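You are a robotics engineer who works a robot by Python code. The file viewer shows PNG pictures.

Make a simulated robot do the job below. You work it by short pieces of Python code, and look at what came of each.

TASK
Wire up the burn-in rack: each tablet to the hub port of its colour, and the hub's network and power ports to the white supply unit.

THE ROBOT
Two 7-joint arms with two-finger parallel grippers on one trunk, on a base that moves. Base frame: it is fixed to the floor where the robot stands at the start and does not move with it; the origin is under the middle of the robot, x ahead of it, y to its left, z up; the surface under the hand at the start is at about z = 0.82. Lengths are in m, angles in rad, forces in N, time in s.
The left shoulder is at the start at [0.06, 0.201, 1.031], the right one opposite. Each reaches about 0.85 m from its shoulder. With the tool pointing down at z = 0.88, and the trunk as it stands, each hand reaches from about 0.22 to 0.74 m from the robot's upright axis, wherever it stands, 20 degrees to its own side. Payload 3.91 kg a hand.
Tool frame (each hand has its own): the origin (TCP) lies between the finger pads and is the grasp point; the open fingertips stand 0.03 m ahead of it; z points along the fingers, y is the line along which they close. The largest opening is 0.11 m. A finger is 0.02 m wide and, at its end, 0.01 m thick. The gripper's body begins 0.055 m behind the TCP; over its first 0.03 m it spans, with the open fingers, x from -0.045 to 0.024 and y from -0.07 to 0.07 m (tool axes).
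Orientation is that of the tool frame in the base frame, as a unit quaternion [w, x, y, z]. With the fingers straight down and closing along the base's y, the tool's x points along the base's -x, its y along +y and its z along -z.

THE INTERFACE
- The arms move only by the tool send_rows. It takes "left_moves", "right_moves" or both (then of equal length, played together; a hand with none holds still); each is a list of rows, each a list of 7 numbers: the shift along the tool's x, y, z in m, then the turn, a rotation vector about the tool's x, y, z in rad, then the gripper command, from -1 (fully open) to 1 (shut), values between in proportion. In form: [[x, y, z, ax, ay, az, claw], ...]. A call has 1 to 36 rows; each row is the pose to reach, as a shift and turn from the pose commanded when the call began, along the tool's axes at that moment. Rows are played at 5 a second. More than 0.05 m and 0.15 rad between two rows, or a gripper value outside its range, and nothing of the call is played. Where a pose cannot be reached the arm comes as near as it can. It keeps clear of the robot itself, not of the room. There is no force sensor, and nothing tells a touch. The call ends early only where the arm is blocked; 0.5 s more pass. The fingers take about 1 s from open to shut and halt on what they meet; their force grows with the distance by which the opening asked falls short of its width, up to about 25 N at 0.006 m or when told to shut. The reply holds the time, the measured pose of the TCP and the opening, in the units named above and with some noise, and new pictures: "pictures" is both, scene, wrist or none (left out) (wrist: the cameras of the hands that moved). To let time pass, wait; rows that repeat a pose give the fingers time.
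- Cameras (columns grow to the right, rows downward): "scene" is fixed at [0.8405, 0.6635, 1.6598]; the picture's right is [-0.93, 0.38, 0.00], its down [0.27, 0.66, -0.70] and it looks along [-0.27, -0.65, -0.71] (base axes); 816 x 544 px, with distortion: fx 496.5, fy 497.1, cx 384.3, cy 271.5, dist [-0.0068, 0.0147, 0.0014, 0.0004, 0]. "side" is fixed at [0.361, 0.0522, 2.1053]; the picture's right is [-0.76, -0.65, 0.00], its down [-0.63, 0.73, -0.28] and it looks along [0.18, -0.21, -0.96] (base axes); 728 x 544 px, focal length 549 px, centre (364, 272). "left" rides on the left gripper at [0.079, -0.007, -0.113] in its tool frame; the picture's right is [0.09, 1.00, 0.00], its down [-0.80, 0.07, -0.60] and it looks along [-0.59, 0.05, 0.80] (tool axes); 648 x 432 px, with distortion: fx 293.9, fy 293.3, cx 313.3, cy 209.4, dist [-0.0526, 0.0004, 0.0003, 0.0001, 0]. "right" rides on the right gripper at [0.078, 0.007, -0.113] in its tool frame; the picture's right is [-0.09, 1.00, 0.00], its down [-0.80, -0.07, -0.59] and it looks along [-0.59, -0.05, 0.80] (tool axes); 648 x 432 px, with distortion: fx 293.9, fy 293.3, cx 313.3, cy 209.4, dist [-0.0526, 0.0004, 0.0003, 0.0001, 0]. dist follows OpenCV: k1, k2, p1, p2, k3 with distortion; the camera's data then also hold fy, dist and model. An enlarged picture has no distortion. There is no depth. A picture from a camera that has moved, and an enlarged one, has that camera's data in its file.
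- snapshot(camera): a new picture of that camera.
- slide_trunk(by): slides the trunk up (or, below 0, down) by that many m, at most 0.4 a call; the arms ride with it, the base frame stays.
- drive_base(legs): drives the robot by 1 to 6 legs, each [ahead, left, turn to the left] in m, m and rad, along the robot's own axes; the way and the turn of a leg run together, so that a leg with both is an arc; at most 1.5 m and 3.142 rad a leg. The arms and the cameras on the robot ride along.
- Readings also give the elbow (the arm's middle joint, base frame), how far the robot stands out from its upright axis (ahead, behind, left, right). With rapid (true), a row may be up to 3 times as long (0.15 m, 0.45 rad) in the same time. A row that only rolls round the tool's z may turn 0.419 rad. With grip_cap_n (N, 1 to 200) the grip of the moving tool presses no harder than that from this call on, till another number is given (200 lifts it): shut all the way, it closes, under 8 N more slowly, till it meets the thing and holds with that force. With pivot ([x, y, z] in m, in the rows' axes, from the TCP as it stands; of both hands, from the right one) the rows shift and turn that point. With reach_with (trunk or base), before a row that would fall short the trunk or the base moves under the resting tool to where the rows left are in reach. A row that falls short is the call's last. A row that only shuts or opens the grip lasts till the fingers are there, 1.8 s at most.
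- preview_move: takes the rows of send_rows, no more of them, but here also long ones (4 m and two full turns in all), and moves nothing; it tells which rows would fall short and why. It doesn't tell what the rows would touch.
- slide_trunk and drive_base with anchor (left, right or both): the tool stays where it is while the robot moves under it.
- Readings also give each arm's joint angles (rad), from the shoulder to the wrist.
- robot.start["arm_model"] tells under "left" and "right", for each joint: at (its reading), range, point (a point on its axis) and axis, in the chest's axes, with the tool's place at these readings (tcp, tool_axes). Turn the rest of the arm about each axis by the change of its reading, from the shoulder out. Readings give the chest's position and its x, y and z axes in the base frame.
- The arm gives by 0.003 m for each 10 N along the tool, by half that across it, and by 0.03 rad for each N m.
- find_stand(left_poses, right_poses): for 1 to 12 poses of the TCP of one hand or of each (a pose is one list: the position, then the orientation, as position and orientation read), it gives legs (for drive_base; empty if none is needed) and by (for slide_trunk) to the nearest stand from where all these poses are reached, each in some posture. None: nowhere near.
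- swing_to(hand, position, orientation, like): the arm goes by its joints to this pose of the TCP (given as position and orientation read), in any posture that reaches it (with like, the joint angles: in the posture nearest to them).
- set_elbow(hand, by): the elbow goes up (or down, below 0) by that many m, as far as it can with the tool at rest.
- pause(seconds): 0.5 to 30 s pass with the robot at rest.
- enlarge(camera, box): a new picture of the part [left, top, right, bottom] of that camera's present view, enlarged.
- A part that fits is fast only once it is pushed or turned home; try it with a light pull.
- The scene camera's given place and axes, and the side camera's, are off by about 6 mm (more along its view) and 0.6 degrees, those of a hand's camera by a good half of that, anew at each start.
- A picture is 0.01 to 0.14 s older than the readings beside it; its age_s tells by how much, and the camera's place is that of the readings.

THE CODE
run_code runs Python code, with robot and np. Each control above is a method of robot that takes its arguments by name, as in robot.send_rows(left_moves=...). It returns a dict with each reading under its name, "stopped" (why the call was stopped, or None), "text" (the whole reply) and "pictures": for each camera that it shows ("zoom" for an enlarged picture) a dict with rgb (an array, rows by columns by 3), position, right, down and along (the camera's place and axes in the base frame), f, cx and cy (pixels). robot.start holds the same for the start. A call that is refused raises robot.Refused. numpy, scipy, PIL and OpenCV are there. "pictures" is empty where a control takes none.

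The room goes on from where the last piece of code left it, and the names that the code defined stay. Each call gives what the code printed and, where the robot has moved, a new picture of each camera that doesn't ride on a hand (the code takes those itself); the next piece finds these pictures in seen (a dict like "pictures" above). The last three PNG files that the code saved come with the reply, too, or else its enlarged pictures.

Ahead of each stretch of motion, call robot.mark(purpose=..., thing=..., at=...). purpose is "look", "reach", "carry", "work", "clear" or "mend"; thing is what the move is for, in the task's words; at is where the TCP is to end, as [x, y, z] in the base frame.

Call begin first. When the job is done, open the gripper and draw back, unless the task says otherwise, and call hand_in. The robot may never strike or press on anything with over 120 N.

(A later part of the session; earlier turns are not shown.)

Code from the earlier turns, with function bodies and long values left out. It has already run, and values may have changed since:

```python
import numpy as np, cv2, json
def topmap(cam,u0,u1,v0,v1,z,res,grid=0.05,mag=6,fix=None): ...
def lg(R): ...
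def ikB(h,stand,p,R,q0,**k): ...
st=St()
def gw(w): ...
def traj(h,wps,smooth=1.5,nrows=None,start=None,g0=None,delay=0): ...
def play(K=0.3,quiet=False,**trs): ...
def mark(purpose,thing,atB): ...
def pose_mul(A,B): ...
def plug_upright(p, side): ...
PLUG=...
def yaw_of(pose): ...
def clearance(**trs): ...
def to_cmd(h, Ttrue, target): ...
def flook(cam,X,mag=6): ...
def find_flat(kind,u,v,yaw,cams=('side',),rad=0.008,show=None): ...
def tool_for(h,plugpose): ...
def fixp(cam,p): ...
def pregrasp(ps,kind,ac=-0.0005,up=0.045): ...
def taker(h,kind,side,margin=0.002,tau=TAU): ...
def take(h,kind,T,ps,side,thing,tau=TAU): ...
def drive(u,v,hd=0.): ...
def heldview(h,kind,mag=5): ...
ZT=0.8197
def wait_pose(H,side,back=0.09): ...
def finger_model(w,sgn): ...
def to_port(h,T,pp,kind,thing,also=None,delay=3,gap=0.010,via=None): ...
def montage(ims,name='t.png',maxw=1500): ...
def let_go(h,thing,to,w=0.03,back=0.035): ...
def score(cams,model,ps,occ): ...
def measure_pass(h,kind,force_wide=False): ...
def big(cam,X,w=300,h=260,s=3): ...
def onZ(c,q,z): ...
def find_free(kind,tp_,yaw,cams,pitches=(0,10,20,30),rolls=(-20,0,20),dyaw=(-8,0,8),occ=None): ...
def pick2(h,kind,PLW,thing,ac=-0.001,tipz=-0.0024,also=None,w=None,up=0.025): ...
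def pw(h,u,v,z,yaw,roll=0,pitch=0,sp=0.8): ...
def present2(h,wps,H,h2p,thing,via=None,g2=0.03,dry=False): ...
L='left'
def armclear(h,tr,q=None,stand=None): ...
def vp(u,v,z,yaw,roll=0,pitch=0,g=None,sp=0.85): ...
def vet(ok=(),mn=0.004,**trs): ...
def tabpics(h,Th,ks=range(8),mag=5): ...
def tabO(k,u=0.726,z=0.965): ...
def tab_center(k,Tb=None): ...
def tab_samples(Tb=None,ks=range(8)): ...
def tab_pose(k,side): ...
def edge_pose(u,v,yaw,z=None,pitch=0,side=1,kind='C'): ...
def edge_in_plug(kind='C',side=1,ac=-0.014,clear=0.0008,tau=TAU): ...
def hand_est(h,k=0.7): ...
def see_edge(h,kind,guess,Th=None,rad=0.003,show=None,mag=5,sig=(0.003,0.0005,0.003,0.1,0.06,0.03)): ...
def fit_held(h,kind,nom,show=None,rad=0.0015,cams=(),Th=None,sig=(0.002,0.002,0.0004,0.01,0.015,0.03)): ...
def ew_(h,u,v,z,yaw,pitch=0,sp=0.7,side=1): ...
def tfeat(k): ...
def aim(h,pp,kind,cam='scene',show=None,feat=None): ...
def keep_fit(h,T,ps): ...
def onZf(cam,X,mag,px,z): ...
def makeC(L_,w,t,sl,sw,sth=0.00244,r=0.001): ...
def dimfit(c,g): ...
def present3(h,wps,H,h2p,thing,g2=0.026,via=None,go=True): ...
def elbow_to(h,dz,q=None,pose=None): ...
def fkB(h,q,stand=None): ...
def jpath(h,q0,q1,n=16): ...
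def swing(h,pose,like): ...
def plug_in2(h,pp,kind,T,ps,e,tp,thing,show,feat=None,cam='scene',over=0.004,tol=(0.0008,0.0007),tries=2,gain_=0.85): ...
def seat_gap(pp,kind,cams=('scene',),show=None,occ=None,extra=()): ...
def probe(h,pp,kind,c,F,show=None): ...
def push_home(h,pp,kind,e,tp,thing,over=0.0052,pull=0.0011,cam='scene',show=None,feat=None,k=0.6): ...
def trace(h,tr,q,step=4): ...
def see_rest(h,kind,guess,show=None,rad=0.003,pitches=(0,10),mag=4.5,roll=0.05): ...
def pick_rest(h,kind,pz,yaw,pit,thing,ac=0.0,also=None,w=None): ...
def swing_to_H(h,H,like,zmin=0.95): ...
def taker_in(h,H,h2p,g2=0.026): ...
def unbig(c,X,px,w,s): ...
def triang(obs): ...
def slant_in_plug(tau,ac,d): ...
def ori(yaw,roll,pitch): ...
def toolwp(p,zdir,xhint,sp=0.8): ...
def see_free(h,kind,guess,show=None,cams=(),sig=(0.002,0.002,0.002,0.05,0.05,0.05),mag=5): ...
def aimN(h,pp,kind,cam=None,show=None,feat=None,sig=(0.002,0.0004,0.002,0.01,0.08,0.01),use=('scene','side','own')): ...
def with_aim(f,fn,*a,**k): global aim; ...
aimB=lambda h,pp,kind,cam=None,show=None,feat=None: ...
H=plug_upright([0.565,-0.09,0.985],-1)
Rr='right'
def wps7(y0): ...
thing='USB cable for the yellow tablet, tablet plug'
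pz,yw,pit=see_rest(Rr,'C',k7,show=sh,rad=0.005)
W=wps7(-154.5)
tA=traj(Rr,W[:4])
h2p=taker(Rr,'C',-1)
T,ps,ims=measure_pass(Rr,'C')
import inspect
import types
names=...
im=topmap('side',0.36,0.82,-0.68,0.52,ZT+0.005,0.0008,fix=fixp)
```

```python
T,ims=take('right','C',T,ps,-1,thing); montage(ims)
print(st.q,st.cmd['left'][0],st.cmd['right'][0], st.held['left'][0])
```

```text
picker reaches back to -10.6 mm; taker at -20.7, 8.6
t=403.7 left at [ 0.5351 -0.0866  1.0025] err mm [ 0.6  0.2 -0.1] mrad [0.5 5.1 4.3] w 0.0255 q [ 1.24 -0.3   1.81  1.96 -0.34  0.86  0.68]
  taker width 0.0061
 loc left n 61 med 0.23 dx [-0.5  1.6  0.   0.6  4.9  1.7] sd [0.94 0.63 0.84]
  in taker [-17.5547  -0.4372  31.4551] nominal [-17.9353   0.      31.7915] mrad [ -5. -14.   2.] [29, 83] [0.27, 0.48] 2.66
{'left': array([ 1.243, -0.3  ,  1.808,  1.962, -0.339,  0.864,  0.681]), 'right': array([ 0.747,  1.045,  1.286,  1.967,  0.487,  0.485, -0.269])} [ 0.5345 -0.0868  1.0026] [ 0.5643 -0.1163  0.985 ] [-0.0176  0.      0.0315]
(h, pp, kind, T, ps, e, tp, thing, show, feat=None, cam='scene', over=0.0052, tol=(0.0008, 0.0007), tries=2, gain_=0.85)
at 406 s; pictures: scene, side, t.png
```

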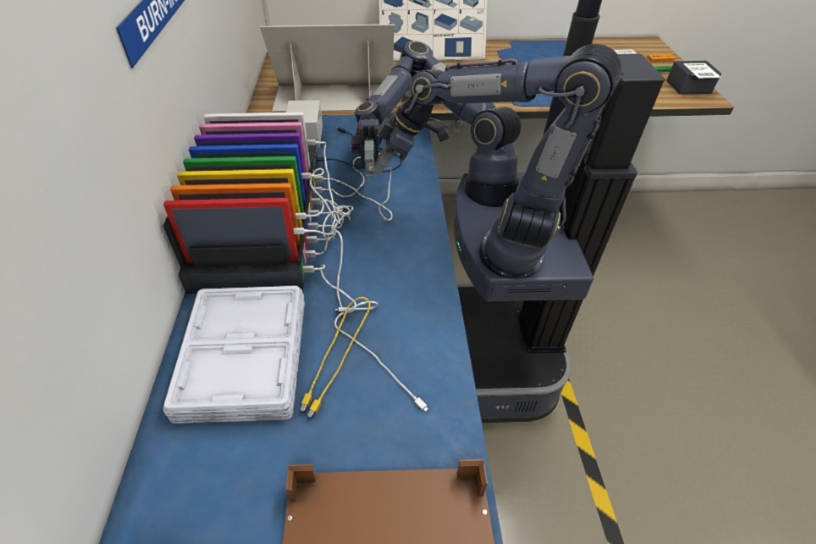

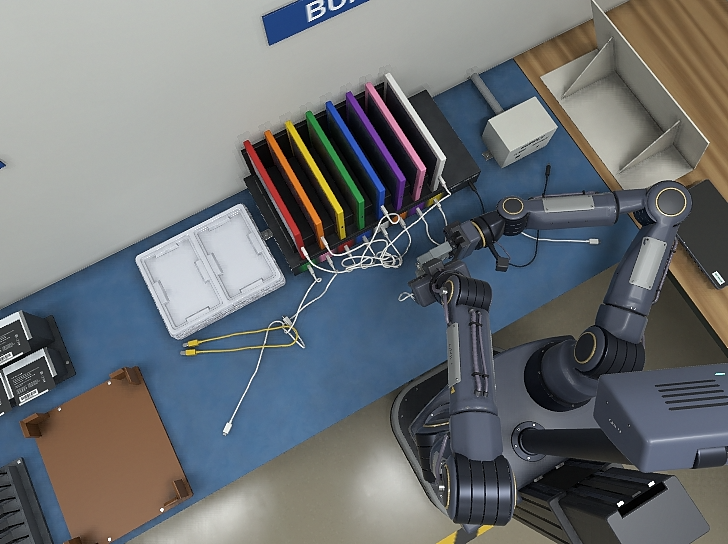

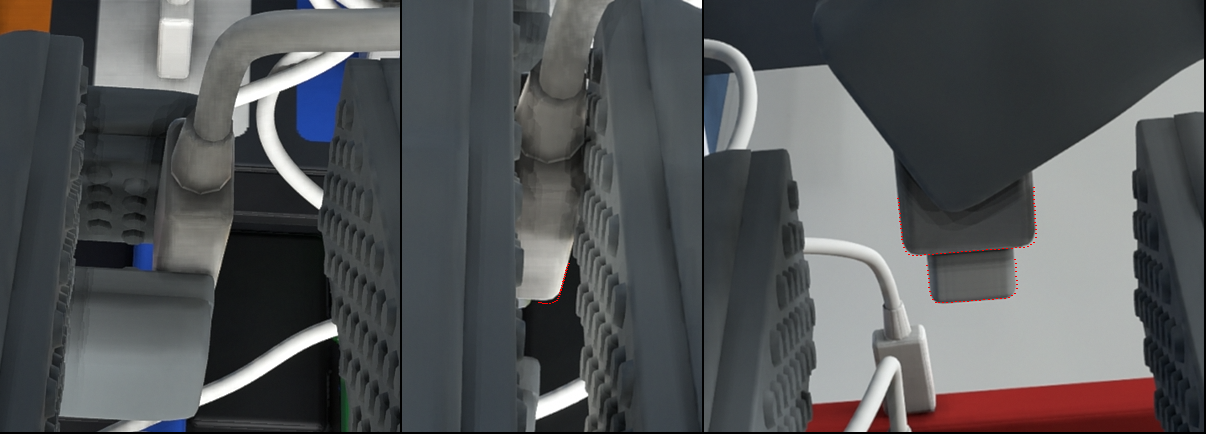

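```python
sh=[]; p8=find_flat('C',0.443,-0.537,-118,show=sh); montage(sh)
pp=tab_pose(2,-1); F=tfeat(2)
pR,RR=st.cmd['right']; pg=pregrasp(p8,'C',up=0.05)
print(pg[0], np.round(pg[1],2), np.round(RR,2))
def wpP(h,T,pp,kind,g,dz,sp):
    w=to_cmd(h,T,tool_for(h,(pp[0]-pp[1][:,0]*(PLUG[kind]['sl']+g)+[0,0,dz],pp[1]))); return (w[0],w[1],None,sp)
tl=traj('left',[wpP('left',T['left'],pp,'C',0.034,0.002,0.6),wpP('left',T['left'],pp,'C',0.022,0,0.3),wpP('left',T['left'],pp,'C',0.012,0,0.2),wpP('left',T['left'],pp,'C',-0.013,0,0.2)],delay=3,smooth=1.2)
trace('left',tl,st.q['left'],2)
print([j['range'] for j in robot.start['arm_model']['left']['joints']] if 'joints' in robot.start['arm_model']['left'] else robot.start['arm_model']['left'])
```

```text
found C [ 0.4418 -0.5413  0.8232] yaw -119.8 [28] [0.32]
[ 0.4421 -0.5408  0.9007] [[ 0.5   0.87  0.  ]
 [ 0.87 -0.5   0.  ]
 [ 0.    0.   -1.  ]] [[-1.  0.  0.]
 [ 0. -0.  1.]
 [ 0.  1.  0.]]
   0 [ 1.25 -0.3   1.81  1.97 -0.34  0.85  0.68] [0.18 0.07 1.27] 0.0
   2 [ 1.25 -0.3   1.81  1.97 -0.34  0.85  0.68] [0.18 0.07 1.27] 0.0
   4 [ 1.39 -0.31  1.85  1.94 -0.32  0.81  0.58] [0.19 0.07 1.27] 0.0
   6 [ 1.63 -0.33  1.94  1.88 -0.25  0.76  0.43] [0.21 0.06 1.27] 0.0
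   8 [ 1.87 -0.37  2.03  1.8  -0.16  0.72  0.27] [0.24 0.05 1.27] 0.0
   10 [ 1.96 -0.48  1.98  1.72  0.07  0.71  0.04] [0.27 0.02 1.26] 0.0
   12 [ 1.98 -0.59  1.9   1.66  0.27  0.74 -0.11] [ 0.28 -0.01  1.25] 0.0
   14 [ 2.01 -0.69  1.83  1.6   0.45  0.79 -0.24] [ 0.3  -0.04  1.24] 0.0
   15 [ 2.01 -0.73  1.79  1.59  0.52  0.81 -0.29] [ 0.3  -0.05  1.24] 0.0
{'at': [-0.55973, 0.12514, 0.01885, 1.56521, -0.29461, 1.64515, 0.58538], 'range': [[-2.25147, 2.25147], [-1.46608, 2.05949], [-2.56563, 2.56563], [0.03491, 2.6529], [-2.86234, 2.86234], [-2.00713, 2.00713], [-3.00197, 3.00197]], 'point': [[0.059, 0.1464, -0.1509], [0.0588, 0.2016, 0.0003], [0.0694, 0.2298, 0.0971], [0.0941, 0.2956, 0.323], [0.1771, 0.2406, 0.3305], [0.3535, 0.1237, 0.3465], [0.3536, 0.1237, 0.2765]], 'axis': [[-0.0011, 0.3431, 0.9393], [0.5313, 0.796, -0.2901], [-0.1046, -0.2782, -0.9548], [0.547, 0.7857, -0.2889], [-0.8311, 0.551, -0.0753], [0.5525, 0.8335, 0.0007], [-0.0013, 0.0, 1.0]], 'slides': [False, False, False, False, False, False, False], 'tcp': [0.3537, 0.1237, 0.1415], 'tool_axes': [[-1.0, -0.0001, -0.0013], [-0.0001, 1.0, 0.0], [0.0013, 0.0, -1.0]]}
at 406 s; pictures: t.png
```

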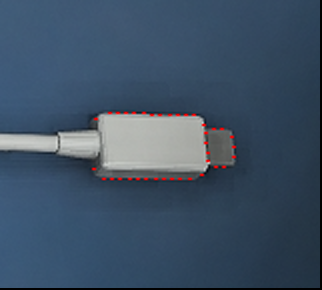

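```python
for t,cmd,meas,r in st.log[-70:]:
    p=cmd['left'][0]
    if p[0]>0.64 and p[2]>0.97:
        ql=r['left']['joint_angles'] if 'left' in r and isinstance(r['left'],dict) and 'joint_angles' in r['left'] else None
        if ql is None: ql=[v for k,v in r.items() if 'joint' in k and 'left' in k]
        print(round(t,1),np.round(p,3),np.round(ql,2))
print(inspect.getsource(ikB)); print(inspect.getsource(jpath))
```

```text
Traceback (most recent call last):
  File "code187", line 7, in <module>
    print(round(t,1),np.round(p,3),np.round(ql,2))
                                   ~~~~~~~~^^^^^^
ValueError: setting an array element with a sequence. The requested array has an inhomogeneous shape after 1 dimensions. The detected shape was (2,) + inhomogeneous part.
at 406 s; pictures: none, as the robot has not moved
```

```python
last=None
for t,cmd,meas,r in st.log[-90:]:
    p=cmd['left'][0]
    if p[0]>0.6 and p[2]>0.97 and (last is None or t-last>6): print(round(t,1),np.round(p,3),np.round(r['left_joint angles'],2)); last=t
w0=wpP('left',T['left'],pp,'C',0.03,0.002,0.6)
for like in ([0,0.3,0.3,1.7,-0.3,1.0,0.3],[0.5,0.3,0.8,1.7,-0.3,1.0,0.3],[0.9,0.3,1.3,1.7,-0.5,1.0,0.5],[-0.5,0.3,-0.3,1.7,-0.3,1.0,0.3],[1.25,0.3,1.7,1.7,-0.8,1.0,0.7],[-1.2,0.4,-1.0,1.7,0,0.8,0.2]):
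    q1,e_,P=ikB('left',st.stand,w0[0],w0[1],np.array(like,float),n=40,null=0)
    J=jpath('left',st.q['left'],q1); pl=np.array([pose_mul((p,R),st.held['left'])[0] for p,R,P_ in J])
    print(np.round(q1,2),round(e_,4),'elbow',np.round(P[3],2),'plug box',np.round(pl.min(0),3),np.round(pl.max(0),3),'max rot',round(max(np.linalg.norm(lg(R@w0[1].T)) for p,R,_ in J),2))
```

```text
296.2 [0.679 0.112 0.99 ] [ 0.93  0.61  1.5   1.65 -1.21  1.25  0.67]
[-0.16  0.25  0.2   1.74 -0.71  0.86  0.65] 0.0 elbow [0.29 0.15 1.24] plug box [ 0.565 -0.087  0.967] [0.691 0.011 1.044] max rot 0.19
[ 0.19  0.29  0.64  1.74 -0.86  0.94  0.75] 0.0 elbow [0.3  0.18 1.23] plug box [ 0.565 -0.087  0.967] [0.691 0.011 1.04 ] max rot 0.15
[ 0.44  0.38  0.98  1.74 -1.    1.04  0.84] 0.0 elbow [0.32 0.21 1.21] plug box [ 0.565 -0.087  0.967] [0.691 0.011 1.036] max rot 0.12
[-0.61  0.26 -0.34  1.74 -0.52  0.79  0.51] 0.0 elbow [0.28 0.12 1.26] plug box [ 0.565 -0.087  0.967] [0.691 0.011 1.045] max rot 0.24
[ 0.54  0.45  1.14  1.74 -1.09  1.11  0.89] 0.0 elbow [0.33 0.23 1.19] plug box [ 0.565 -0.087  0.967] [0.691 0.011 1.034] max rot 0.1
[-1.15  0.41 -1.07  1.74 -0.08  0.71  0.16] 0.0 elbow [0.26 0.04 1.27] plug box [ 0.565 -0.087  0.938] [0.691 0.011 1.034] max rot 0.37
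at 406 s; pictures: none, as the robot has not moved
```

```python
pR,RR=st.cmd['right']
wr=[(pR-RR[:,2]*0.04,RR,None,0.8),vp(0.54,-0.24,0.975,-20,65,g=gw(0.03)),vp(0.49,-0.38,0.94,-60,30),vp(0.45,-0.50,0.90,-100,8),(pg[0],pg[1],gw(0.03),0.7)]
tr=traj('right',wr); print(vet(right=tr)); trace('right',tr,st.q['right'],3)
```

```text
  {'right': (27, 0.0, 0.22, 0.36, array([ 1.9 ,  0.66,  1.97,  2.02, -0.94,  1.54,  2.37]))} {'hands': (0.0048, 0)} {'right': {}} every row is in reach
True
   0 [ 0.78  1.03  1.29  1.97  0.48  0.52 -0.27] [ 0.41 -0.6   1.03] 0.0
   3 [ 1.06  0.74  1.37  2.08  0.5   0.59 -0.16] [ 0.32 -0.62  1.1 ] 0.0
   6 [ 1.56  0.37  1.67  2.17  0.55  0.67 -0.05] [ 0.21 -0.57  1.19] 0.0
   9 [ 1.96  0.45  2.14  2.22 -0.02  0.65  0.68] [ 0.15 -0.58  1.17] 0.0
   12 [ 1.9   0.64  2.3   2.23 -0.65  0.92  1.47] [ 0.14 -0.62  1.12] 0.0
   15 [ 1.82  0.72  2.34  2.22 -0.87  1.25  1.84] [ 0.15 -0.64  1.1 ] 0.0
   18 [ 1.85  0.73  2.29  2.18 -0.93  1.42  2.05] [ 0.15 -0.64  1.09] 0.0
   21 [ 1.9   0.69  2.19  2.12 -0.94  1.51  2.19] [ 0.14 -0.63  1.11] 0.0
   24 [ 1.9   0.67  2.04  2.05 -0.95  1.54  2.32] [ 0.14 -0.63  1.11] 0.0
   26 [ 1.9   0.66  1.97  2.02 -0.94  1.54  2.37] [ 0.14 -0.63  1.12] 0.0
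at 406 s; pictures: scene, side
```

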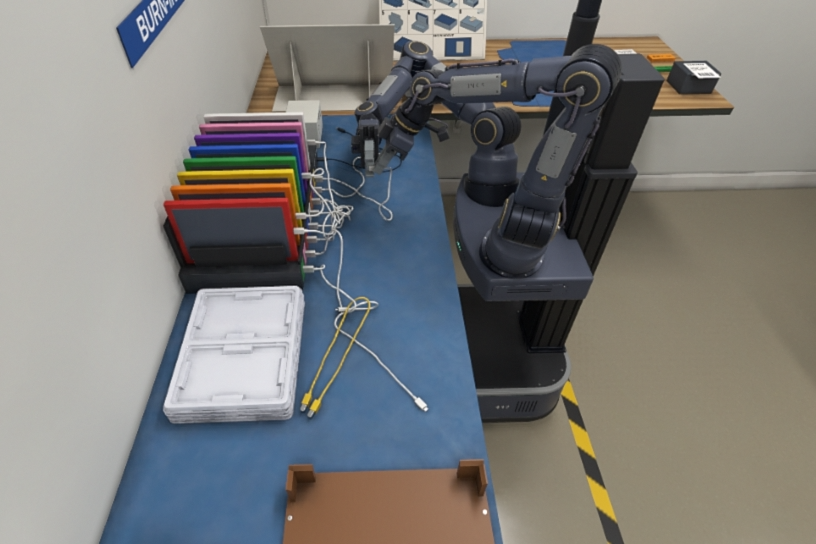

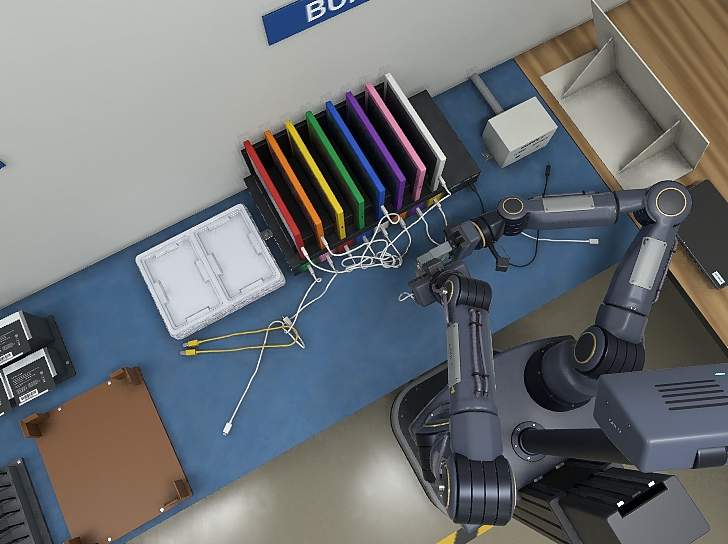

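```python
mark('reach','USB cable for the purple tablet, tablet plug',pg[0]); play(K=0.15,right=tr)
w0=wpP('left',T['left'],pp,'C',0.028,0.001,0.6)
q1,e_,P=ikB('left',st.stand,w0[0],w0[1],np.array([0.44,0.38,0.98,1.74,-1.0,1.04,0.84]),n=40,null=0)
J=jpath('left',st.q['left'],q1); cl=clearance(left=[(p,R,1.0) for p,R,P_ in J]); print(q1,cl)
assert all(v[0]>0.012 for v in cl.values())
mark('carry',thing,wpP('left',T['left'],pp,'C',0.012,0,0.6)[0]); swing('left',(w0[0],w0[1]),q1)
sh=[]; Tl,ps,e,tp,e0=aim('left',pp,'C',show=sh,feat=F); montage(sh)
```

```text
t=411.3 right at [ 0.4437 -0.5407  0.8993] err mm [ 1.6  0.2 -1.4] mrad [5.9 2.4 2.9] w 0.0305 q [ 1.98  0.54  1.94  2.01 -0.86  1.43  2.28]
[ 0.437   0.3859  0.9764  1.7271 -1.0079  1.0443  0.8322] {}
Traceback (most recent call last):
  File "code191", line 7, in <module>
    mark('carry',thing,wpP('left',T['left'],pp,'C',0.012,0,0.6)[0]); swing('left',(w0[0],w0[1]),q1)
                                                                     ~~~~~^^^^^^^^^^^^^^^^^^^^^^^^^
  File "code148", line 2, in swing
    r=robot.swing_to(hand=h,position=[float(x) for x in frB(pose[0])],orientation=[float(x) for x in R2q(RB@pose[1])],like=[float(x) for x in like])
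Refused: it found no way there; nothing moved
at 411 s; pictures: scene, side
```

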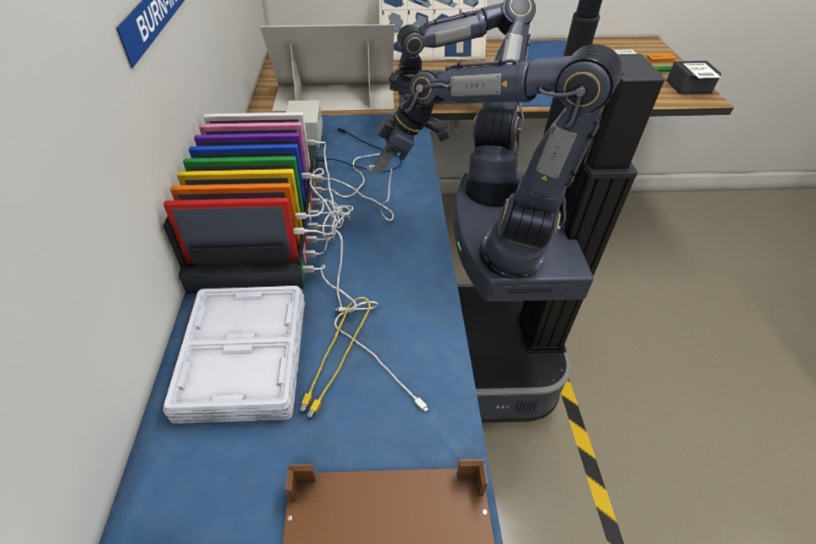

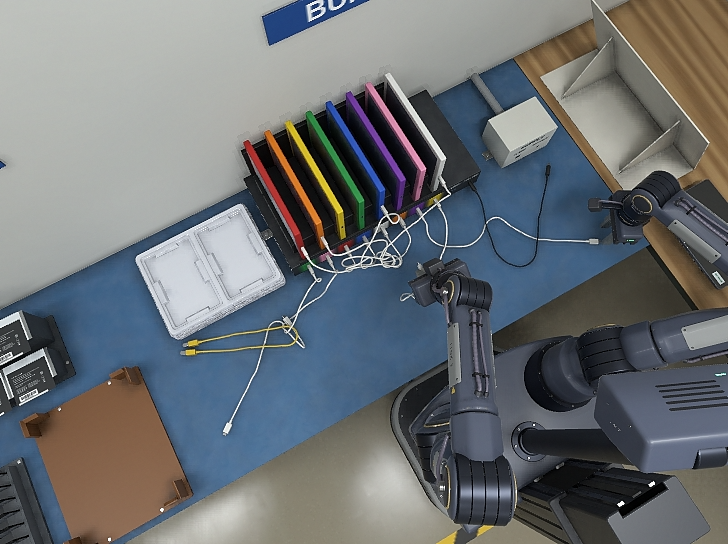

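```python
ok=False
for g_,dz in ((0.06,0.008),(0.085,0.015)):
    w0=wpP('left',T['left'],pp,'C',g_,dz,0.6)
    q1,e_,P=ikB('left',st.stand,w0[0],w0[1],np.array([0.5,0.36,1.05,1.8,-1.0,1.04,0.84]),n=40,null=0)
    J=jpath('left',st.q['left'],q1); cl=clearance(left=[(p,R,1.0) for p,R,P_ in J]); print(q1,cl)
    try: swing('left',(w0[0],w0[1]),q1); ok=True; break
    except robot.Refused as ex: print(ex)
```

```text
[ 0.5377  0.2944  1.0786  1.8154 -0.9512  1.0332  0.8407] {}
it found no way there; nothing moved
[ 0.6122  0.1915  1.132   1.8746 -0.8585  1.0029  0.8082] {}
it found no way there; nothing moved
at 411 s; pictures: scene, side
```

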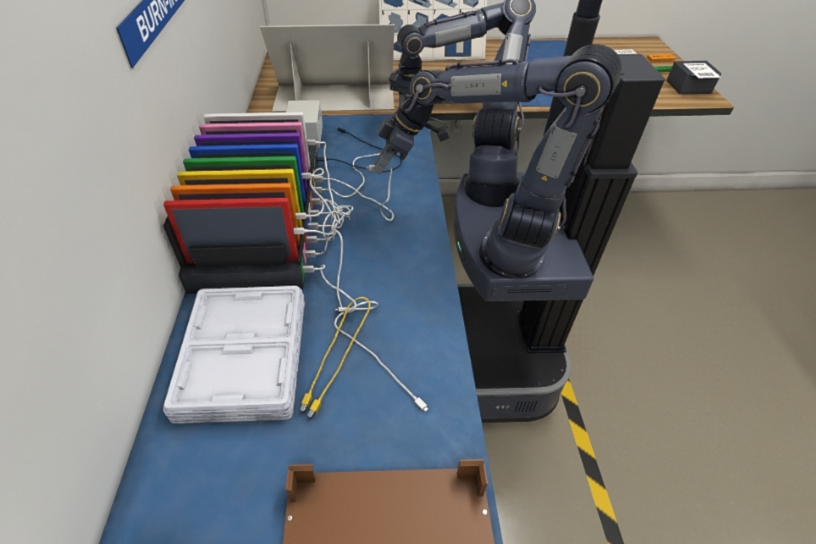

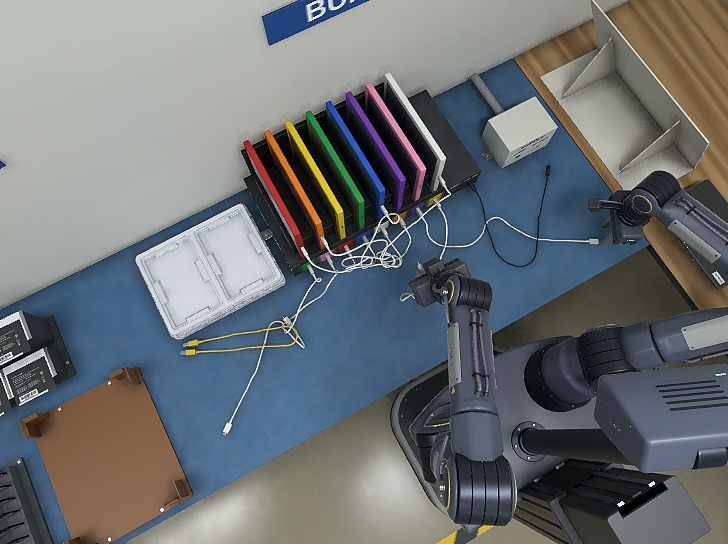

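```python
print(st.last['text'][:1800])
for name,via in (('direct',[]),('left first',[(0.575,-0.02,0.99)]),('far left',[(0.57,0.02,0.99),(0.61,0.05,0.98)]),('up',[(0.585,-0.03,1.04)])):
    w=[]
    for x in via:
        t_=tool_for('left',(np.array(x),pp[1])); w.append((t_[0],t_[1],None,0.7))
    tl=traj('left',w+[wpP('left',T['left'],pp,'C',0.034,0.002,0.6),wpP('left',T['left'],pp,'C',-0.013,0,0.3)],smooth=1.2)
    print(name); trace('left',tl,st.q['left'],3)
```

```text
time_s: 411.3
left_position: [0.4691, -0.2713, 1.0039]
left_orientation: [0.252, 0.19, 0.948, -0.049]
left_grip_width: 0.0061
left_joint angles: [1.244, -0.3, 1.808, 1.96, -0.339, 0.866, 0.679]
left_elbow: [0.1923, 0.005, 1.2675]
right_position: [0.2224, -0.6631, 0.8993]
right_orientation: [-0.003, 0.941, 0.338, 0.001]
right_grip_width: 0.0305
right_joint angles: [1.977, 0.538, 1.944, 2.011, -0.855, 1.433, 2.281]
right_elbow: [-0.0816, -0.6106, 1.1485]
right joints allow a turn about the tool's z of: [0.873, -5.585]
trunk travel left (down, up): [-0.375, 0.215]
robot x, y, heading: [0.0837, -0.193, -0.365]
stands out: [0.41, 0.287, 0.292, 0.526]
chest position: [0.0852, -0.1939, 0.9302]
chest axes: [[0.935, -0.3547, -0.0007], [0.3547, 0.935, 0.001], [0.0003, -0.0011, 1.0]]
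direct
   0 [ 1.29 -0.3   1.82  1.96 -0.33  0.84  0.65] [0.18 0.07 1.27] 0.0
   3 [ 1.61 -0.33  1.93  1.88 -0.25  0.77  0.44] [0.21 0.06 1.27] 0.0
   6 [ 1.93 -0.41  2.03  1.76 -0.08  0.72  0.17] [0.25 0.04 1.27] 0.0
   9 [ 2.   -0.6   1.9   1.64  0.29  0.75 -0.12] [ 0.29 -0.02  1.25] 0.0
   11 [ 2.02 -0.72  1.81  1.58  0.49  0.81 -0.26] [ 0.3  -0.05  1.24] 0.0
left first
   0 [ 1.23 -0.27  1.77  1.97 -0.37  0.86  0.68] [0.18 0.08 1.27] 0.0
   3 [ 1.38 -0.14  1.8   1.95 -0.5   0.86  0.62] [0.2  0.12 1.26] 0.0
   6 [ 1.91 -0.36  2.04  1.78 -0.15  0.73  0.24] [0.25 0.05 1.27] 0.0
   9 [ 2.   -0.59  1.92  1.65  0.26  0.75 -0.11] [ 0.28 -0.01  1.25] 0.0
   11 [ 2.02 -0.71  1.82  1.58  0.48  0.8  -0.26] [ 0.3  -0.05  1.24] 0.0
far left
   0 [ 1.22 -0.27  1.77  1.97 -0.37  0.86  0.68] [0.18 0.08 1.27] 0.0
   3 [ 0.72 -0.21  1.07  2.02 -0.4   0.86  0.49] [0.15 0.12 1.26] 0.0
   6 [ 0.79  0.1   1.18  1.9  -0.75  0.92  0.66] [0.23 0.19 1.24] 0.0
   9 [ 0.5   0.42  1.08  1.73 -1.06  1.09  0.86] [0.33 0.22 1.2 ] 0.0
   12 [ 0.43  0.53  1.03  1.6  -1.12  1.13  0.83] [0.36 0.22 1.18] 0.0
   13 [ 0.42  0.54  1.03  1.58 -1.13  1.14  0.82] [0.37 0.22 1.18] 0.0
up
   0 [ 1.23 -0.28  1.78  1.94 -0.36  0.88  0.67] [0.18 0.08 1.27] 0.0
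   3 [ 1.23 -0.16  1.69  1.82 -0.44  1.01  0.58] [0.19 0.12 1.26] 0.0
   6 [ 1.76 -0.32  1.95  1.79 -0.2   0.8   0.3 ] [0.23 0.06 1.27] 0.0
   9 [ 1.98 -0.52  1.96  1.69  0.14  0.73 -0.01] [0.27 0.01 1.26] 0.0
   12 [ 2.02 -0.71  1.82  1.58  0.48  0.8  -0.26] [ 0.3  -0.05  1.24] 0.0
at 411 s; pictures: none, as the robot has not moved
```

```python
def lw(x,sp=0.7):
    t_=tool_for('left',(np.array(x,float),pp[1])); return (t_[0],t_[1],None,sp)
for name,via in (('a',[(0.555,0.015,0.985),(0.61,0.03,0.975)]),('b',[(0.545,0.0,0.985),(0.565,0.04,0.985),(0.63,0.03,0.972)]),('c',[(0.55,0.02,0.985),(0.62,0.02,0.972)]),('d',[(0.565,0.03,0.985),(0.62,0.035,0.975)])):
    tl=traj('left',[lw(x,0.6) for x in via]+[wpP('left',T['left'],pp,'C',0.034,0.002,0.6),wpP('left',T['left'],pp,'C',0.012,0,0.3)],smooth=1.2)
    print(name,len(tl)); trace('left',tl,st.q['left'],2)
```

```text
a 13
   0 [ 1.21 -0.27  1.77  1.98 -0.37  0.86  0.68] [0.18 0.08 1.27] 0.0
   2 [ 0.77 -0.16  1.29  2.04 -0.5   0.9   0.7 ] [0.17 0.13 1.26] 0.0
   4 [ 0.65 -0.24  0.99  2.06 -0.37  0.85  0.47] [0.14 0.12 1.26] 0.0
   6 [ 0.77 -0.03  1.13  1.98 -0.61  0.86  0.6 ] [0.2  0.16 1.25] 0.0
   8 [ 0.65  0.27  1.17  1.85 -0.94  1.02  0.83] [0.28 0.21 1.22] 0.0
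   10 [ 0.5   0.43  1.09  1.73 -1.06  1.09  0.86] [0.33 0.22 1.2 ] 0.0
   12 [ 0.47  0.48  1.06  1.67 -1.09  1.11  0.85] [0.34 0.22 1.19] 0.0
b 14
   0 [ 1.2  -0.27  1.77  1.98 -0.37  0.86  0.69] [0.17 0.08 1.27] 0.0
   2 [ 0.7  -0.17  1.23  2.05 -0.49  0.9   0.71] [0.16 0.13 1.26] 0.0
   4 [ 0.59 -0.26  0.93  2.08 -0.36  0.85  0.46] [0.13 0.12 1.25] 0.0
   6 [ 0.65 -0.16  0.93  2.02 -0.44  0.84  0.45] [0.16 0.13 1.25] 0.0
   8 [ 0.67  0.12  1.09  1.91 -0.77  0.92  0.71] [0.24 0.19 1.24] 0.0
   10 [ 0.51  0.33  1.04  1.78 -0.98  1.03  0.83] [0.3  0.21 1.21] 0.0
   12 [ 0.44  0.43  1.    1.69 -1.05  1.07  0.84] [0.34 0.21 1.2 ] 0.0
   13 [ 0.43  0.45  0.99  1.67 -1.06  1.08  0.83] [0.34 0.21 1.2 ] 0.0
c 13
   0 [ 1.21 -0.27  1.77  1.98 -0.37  0.86  0.69] [0.18 0.08 1.27] 0.0
   2 [ 0.73 -0.17  1.24  2.04 -0.48  0.89  0.69] [0.16 0.13 1.26] 0.0
   4 [ 0.61 -0.26  0.94  2.08 -0.35  0.85  0.44] [0.13 0.11 1.25] 0.0
   6 [ 0.75 -0.04  1.14  1.99 -0.61  0.87  0.63] [0.2  0.16 1.25] 0.0
   8 [ 0.64  0.27  1.17  1.86 -0.94  1.02  0.84] [0.28 0.21 1.22] 0.0
   10 [ 0.51  0.43  1.09  1.73 -1.07  1.09  0.87] [0.33 0.22 1.2 ] 0.0
   12 [ 0.47  0.48  1.07  1.67 -1.1   1.11  0.85] [0.35 0.22 1.19] 0.0
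d 13
   0 [ 1.22 -0.27  1.78  1.97 -0.37  0.86  0.68] [0.18 0.08 1.27] 0.0
   2 [ 0.83 -0.14  1.35  2.02 -0.52  0.9   0.7 ] [0.18 0.13 1.26] 0.0
   4 [ 0.67 -0.23  0.98  2.05 -0.37  0.84  0.44] [0.15 0.12 1.26] 0.0
   6 [ 0.78 -0.05  1.11  1.97 -0.57  0.85  0.55] [0.19 0.15 1.25] 0.0
   8 [ 0.66  0.26  1.17  1.85 -0.92  1.01  0.81] [0.27 0.21 1.22] 0.0
   10 [ 0.5   0.42  1.08  1.73 -1.06  1.09  0.86] [0.33 0.22 1.2 ] 0.0
   12 [ 0.47  0.47  1.06  1.67 -1.09  1.11  0.85] [0.34 0.22 1.19] 0.0
at 411 s; pictures: none, as the robot has not moved
```

```python
to_port('left',T['left'],pp,'C',thing,delay=0,gap=0.012,via=[lw((0.555,0.015,0.985),0.5),lw((0.61,0.028,0.975),0.6)])
print(st.q['left'],(st.meas['left'][0]-st.cmd['left'][0])*1e3)
sh=[]; Tl,ps,e,tp,e0=aim('left',pp,'C',show=sh,feat=F); montage(sh)
```

```text
{'left': (14, np.float64(0.59), np.float64(0.25))} {'l:tablets': (0.0183, 13)}
[ 0.456  0.452  1.031  1.677 -1.063  1.094  0.838] [-0.4416  0.7347  1.8141]
 loc left n 163 med 0.22 dx [-1.4  1.1  1.4 -3.7  5.3 -2.9] sd [0.24 0.09 0.07]
 plug by hand mm [-19.19   2.08   0.72] by fit [-18.82   0.82   0.71] tip [-12.32   0.79   0.73] mrad [-4. -2. -4.] [17, 68] [0.19, 0.26] 2.98
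at 414 s; pictures: scene, side, t.png
```

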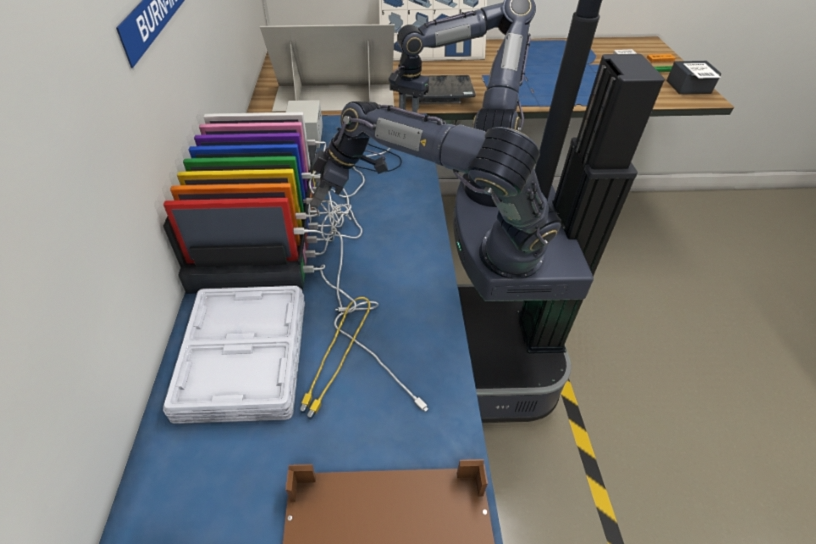

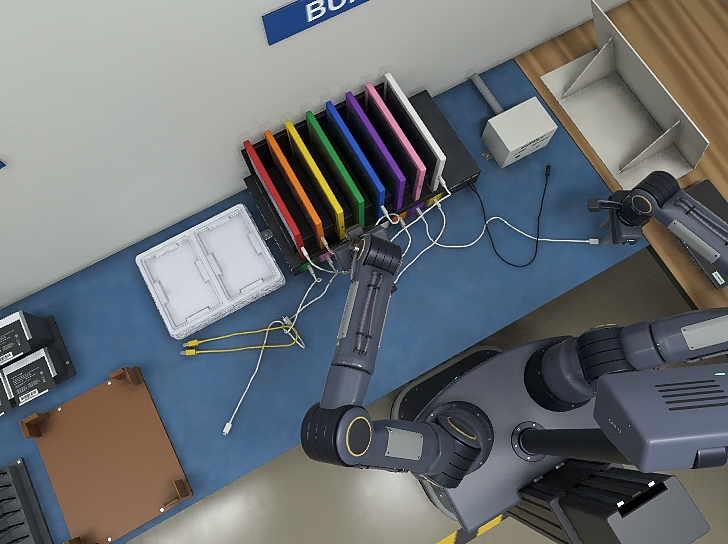

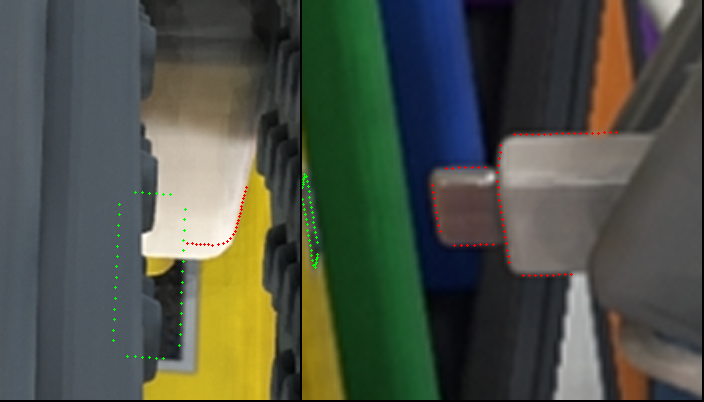

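```python
sh=[]; res=plug_in2('left',pp,'C',Tl,ps,e,tp,thing,sh,feat=F); print(res); montage(sh)
```

```text
loc left n 196 med 0.20 dx [-1.3  0.7  0.2 -4.3  6.1 -3.4] sd [0.16 0.06 0.06]
 plug by hand mm [-8.6  -1.1   0.47] by fit [-8.24 -0.58  0.54] tip [-1.74 -0.57  0.58] mrad [-4. -6.  2.] [27, 69] [0.16, 0.26] 3.56
 loc left n 200 med 0.24 dx [-6.8  0.6  0.5 -2.5 14.  -3.7] sd [0.15 0.06 0.06]
 pushed: by hand [-0.21 -0.04  0.3 ] width 0.0061
 loc left n 145 med 0.24 dx [-0.3  0.6  0.3 -2.5  3.4 -2.1] sd [0.18 0.06 0.07]
 plug by hand mm [-0.3  -0.02  0.29] by fit [-0.29 -0.05  0.32] tip [ 6.21 -0.1   0.35] mrad [-3. -5. -7.] [26, 47] [0.27, 0.24] 4.0
seated True
True
at 418 s; pictures: scene, side, t.png
```

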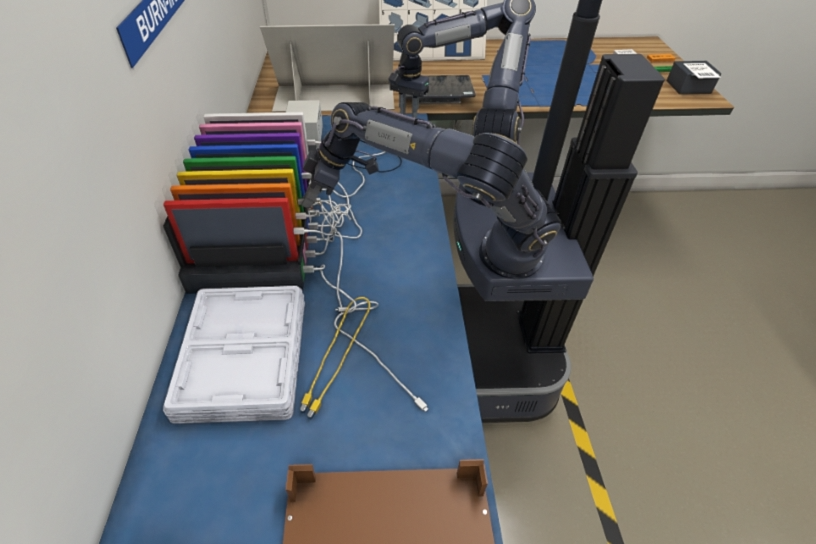

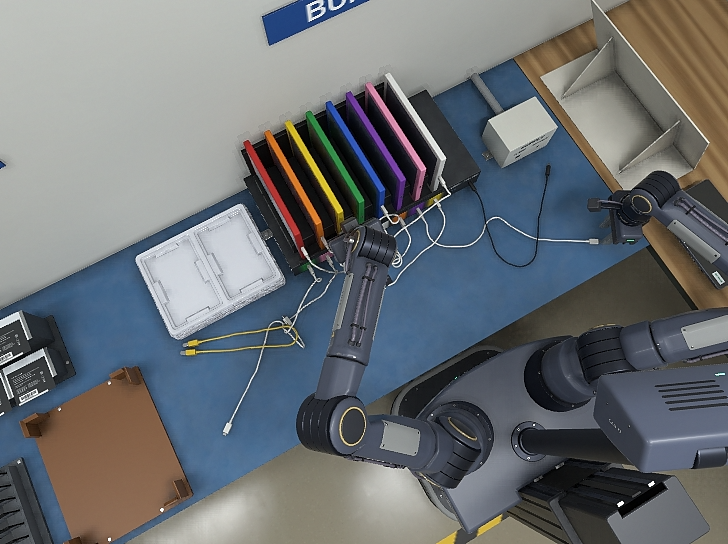

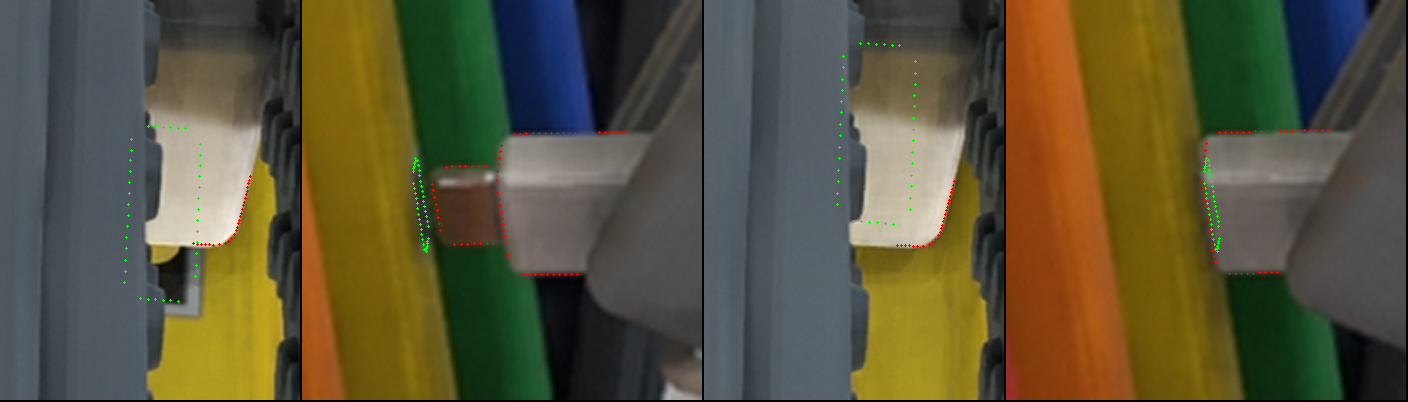

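```python
sh=[]; pz,yw,pit=see_rest('right','C',p8,show=sh)
im=topmap('side',0.38,0.76,-0.62,0.05,ZT+0.003,0.0006,fix=fixp); montage([im]+sh,maxw=1600)
H=plug_upright([0.575,-0.11,0.985],-1); wp_=wait_pose(H,-1,0.075)
p,R=st.cmd['left']
tl=traj('left',[(p-R[:,2]*0.04,R,gw(0.026),0.8),(wp_[0],wp_[1],gw(0.026),0.8)]); trace('left',tl,st.q['left'],2)
```

```text
rests at [ 0.4398 -0.5423  0.8232] yaw -120.8 pitch 0.0 roll -0.2 [148] [0.27] 1.97
   0 [ 0.43  0.49  1.03  1.62 -1.08  1.13  0.82] [0.35 0.22 1.19] 0.0
   2 [ 0.44  0.38  1.1   1.66 -0.99  1.18  0.83] [0.32 0.21 1.21] 0.0
   4 [ 0.39  0.29  1.15  1.74 -0.93  1.22  0.94] [0.3  0.2  1.22] 0.0
   6 [ 0.31  0.23  1.2   1.79 -0.87  1.28  1.04] [0.28 0.19 1.23] 0.0
   8 [ 0.19  0.21  1.23  1.8  -0.84  1.37  1.17] [0.28 0.18 1.24] 0.0
   9 [ 0.16  0.21  1.24  1.8  -0.83  1.39  1.19] [0.28 0.18 1.24] 0.0
at 418 s; pictures: t.png
```

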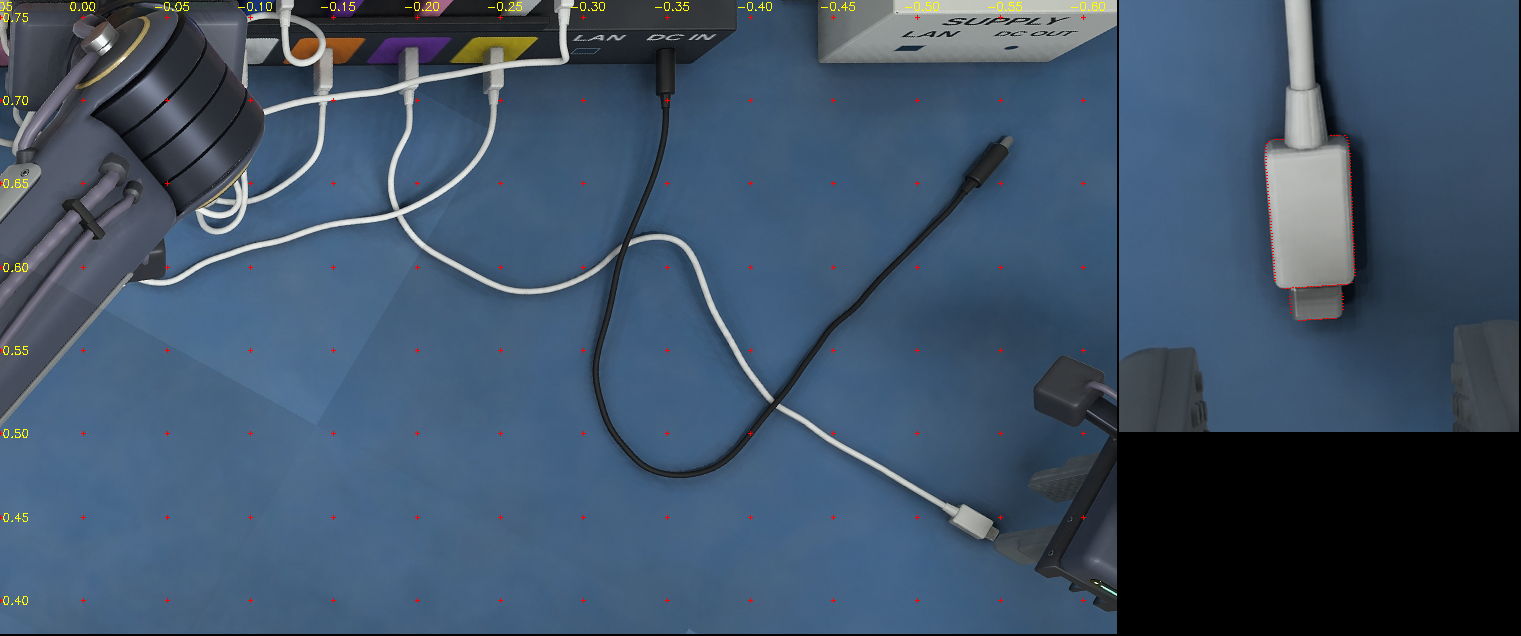

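```python
tl=let_go('left',thing,[(wp_[0],wp_[1],gw(0.026),0.8)],w=0.026,back=0.04)
thing='USB cable for the purple tablet, tablet plug'
im=pick_rest('right','C',pz,yw,pit,thing,ac=0.0,also=tl); print(st.q,st.w)
sh=[im]; print(seat_gap(pp,'C',show=sh)); montage(sh)
```

```text
tipz -2.8
  {'r:table': (0.0005, 4), 'l:tablets': (0.0059, 0)}
 before closing, in tool [ 1.8  0.9 25.4] [138] [0.36] meas-cmd [-0.4  0.1 -1.4]
 in tool [ 1.6653  0.     24.891 ] mrad [ -0. -16. -21.] [104] [0.35] w 0.0114
{'left': array([ 0.173,  0.202,  1.253,  1.808, -0.833,  1.388,  1.197]), 'right': array([ 1.929,  0.552,  1.778,  2.1  , -0.939,  1.285,  2.327])} {'left': 0.0262, 'right': 0.0114}
(array([-0.47,  0.06,  0.08]), array([-2.,  1., -4.]), [91], [0.25])
at 422 s; pictures: scene, side, t.png
```

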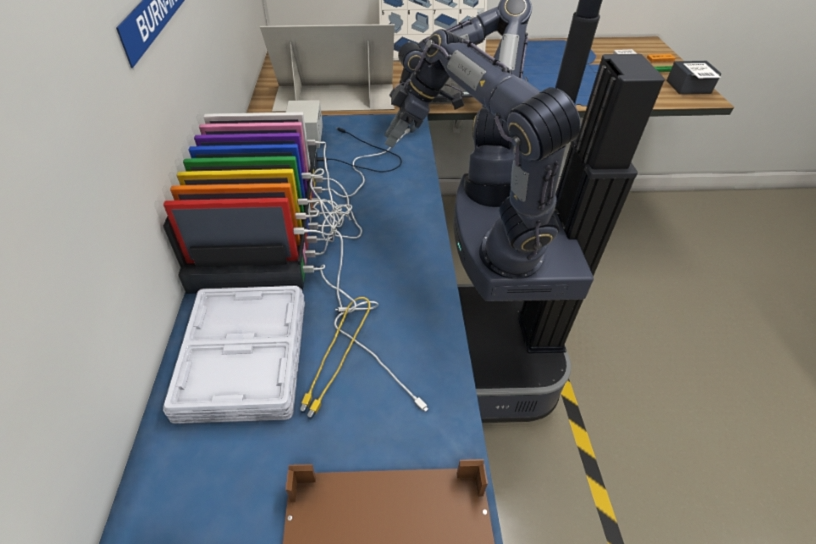

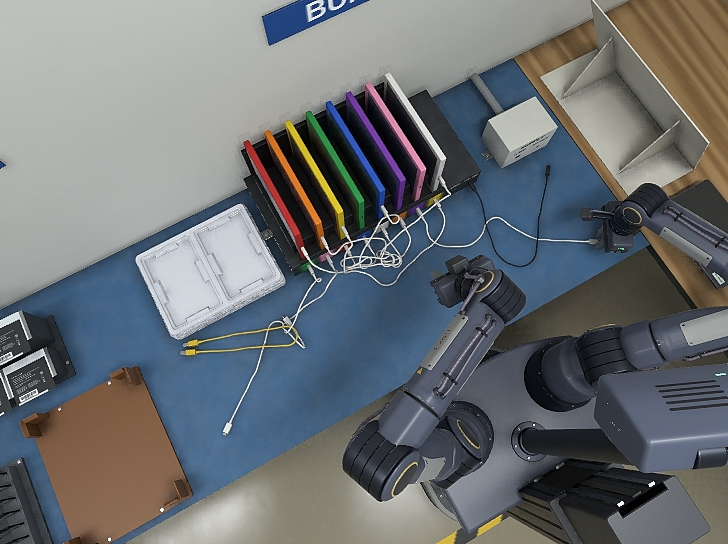

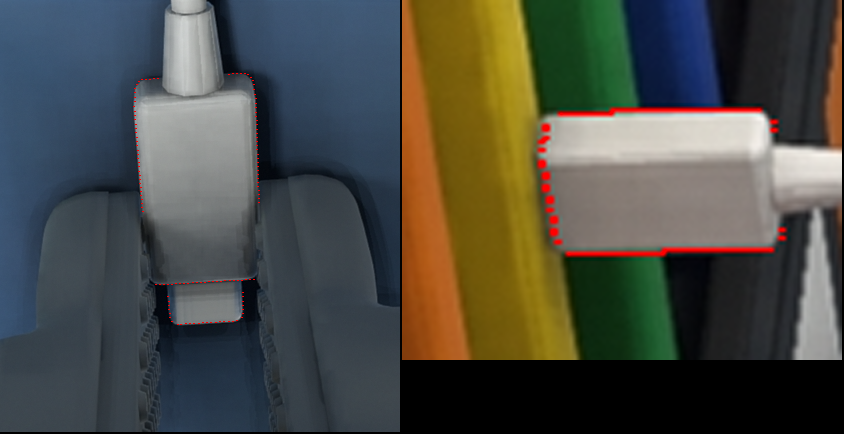

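```python
y0=yaw_of(pose_mul(st.cmd['right'],st.held['right'])); print(y0,pose_mul(st.cmd['right'],st.held['right'])[0])
wps=[pw(Rr,0.437,-0.54,0.836,y0,0,0,0.35),pw(Rr,0.415,-0.46,0.842,-112,0,0,0.8),pw(Rr,0.41,-0.36,0.845,-100,0,0,0.8),pw(Rr,0.425,-0.27,0.858,-82,0),pw(Rr,0.475,-0.20,0.905,-50,12),pw(Rr,0.54,-0.155,0.96,-18,50)]
h2p=taker('right','C',-1)
trs=present3('right',wps,H,h2p,thing,go=False); trace('right',trs['right'],st.q['right'],3)
```

```text
-120.83157718872022 [ 0.4406 -0.5409  0.8255]
  {'right': (33, 0.0, 0.3, 0.32, array([ 0.81,  1.63,  1.78,  1.92, -0.88,  0.73,  0.86])), 'left': (34, 0.0, 0.61, 0.03, array([ 0.16,  0.29,  1.2 ,  1.85, -0.93,  1.32,  1.24]))} {'hands': (0.0, 14), 'r:table': (0.0048, 0)} {'right': {'card': (0.029, 28), 'table': (-0.052, 32)}, 'left': {}} every row is in reach
   0 [ 1.92  0.58  1.8   2.1  -0.95  1.32  2.34] [ 0.14 -0.61  1.14] 0.0
   3 [ 1.88  0.59  2.01  2.27 -0.89  1.37  2.48] [ 0.15 -0.62  1.13] 0.0
   6 [ 1.55  0.4   1.96  2.36 -0.73  1.24  2.57] [ 0.21 -0.58  1.18] 0.0
   9 [ 0.73  0.26  1.38  2.26 -0.59  1.14  2.45] [ 0.27 -0.52  1.22] 0.0
   12 [ 0.57  0.37  1.39  2.17 -0.69  1.18  2.33] [ 0.31 -0.52  1.2 ] 0.0
   15 [ 0.52  0.46  1.43  2.09 -0.78  1.17  2.13] [ 0.34 -0.52  1.19] 0.0
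   18 [ 0.74  0.53  1.62  2.11 -0.84  1.    1.9 ] [ 0.33 -0.56  1.16] 0.0
   21 [ 0.85  0.72  1.71  2.1  -0.91  0.88  1.67] [ 0.35 -0.6   1.11] 0.0
   24 [ 0.88  0.95  1.74  2.07 -0.95  0.78  1.44] [ 0.38 -0.62  1.04] 0.0
   27 [ 0.87  1.21  1.73  2.04 -0.95  0.7   1.23] [ 0.41 -0.62  0.96] 0.0
   30 [ 0.83  1.51  1.76  1.96 -0.91  0.7   0.98] [ 0.44 -0.59  0.86] 0.0
   32 [ 0.81  1.63  1.78  1.92 -0.88  0.73  0.86] [ 0.44 -0.57  0.83] 0.0
at 422 s; pictures: scene, side
```

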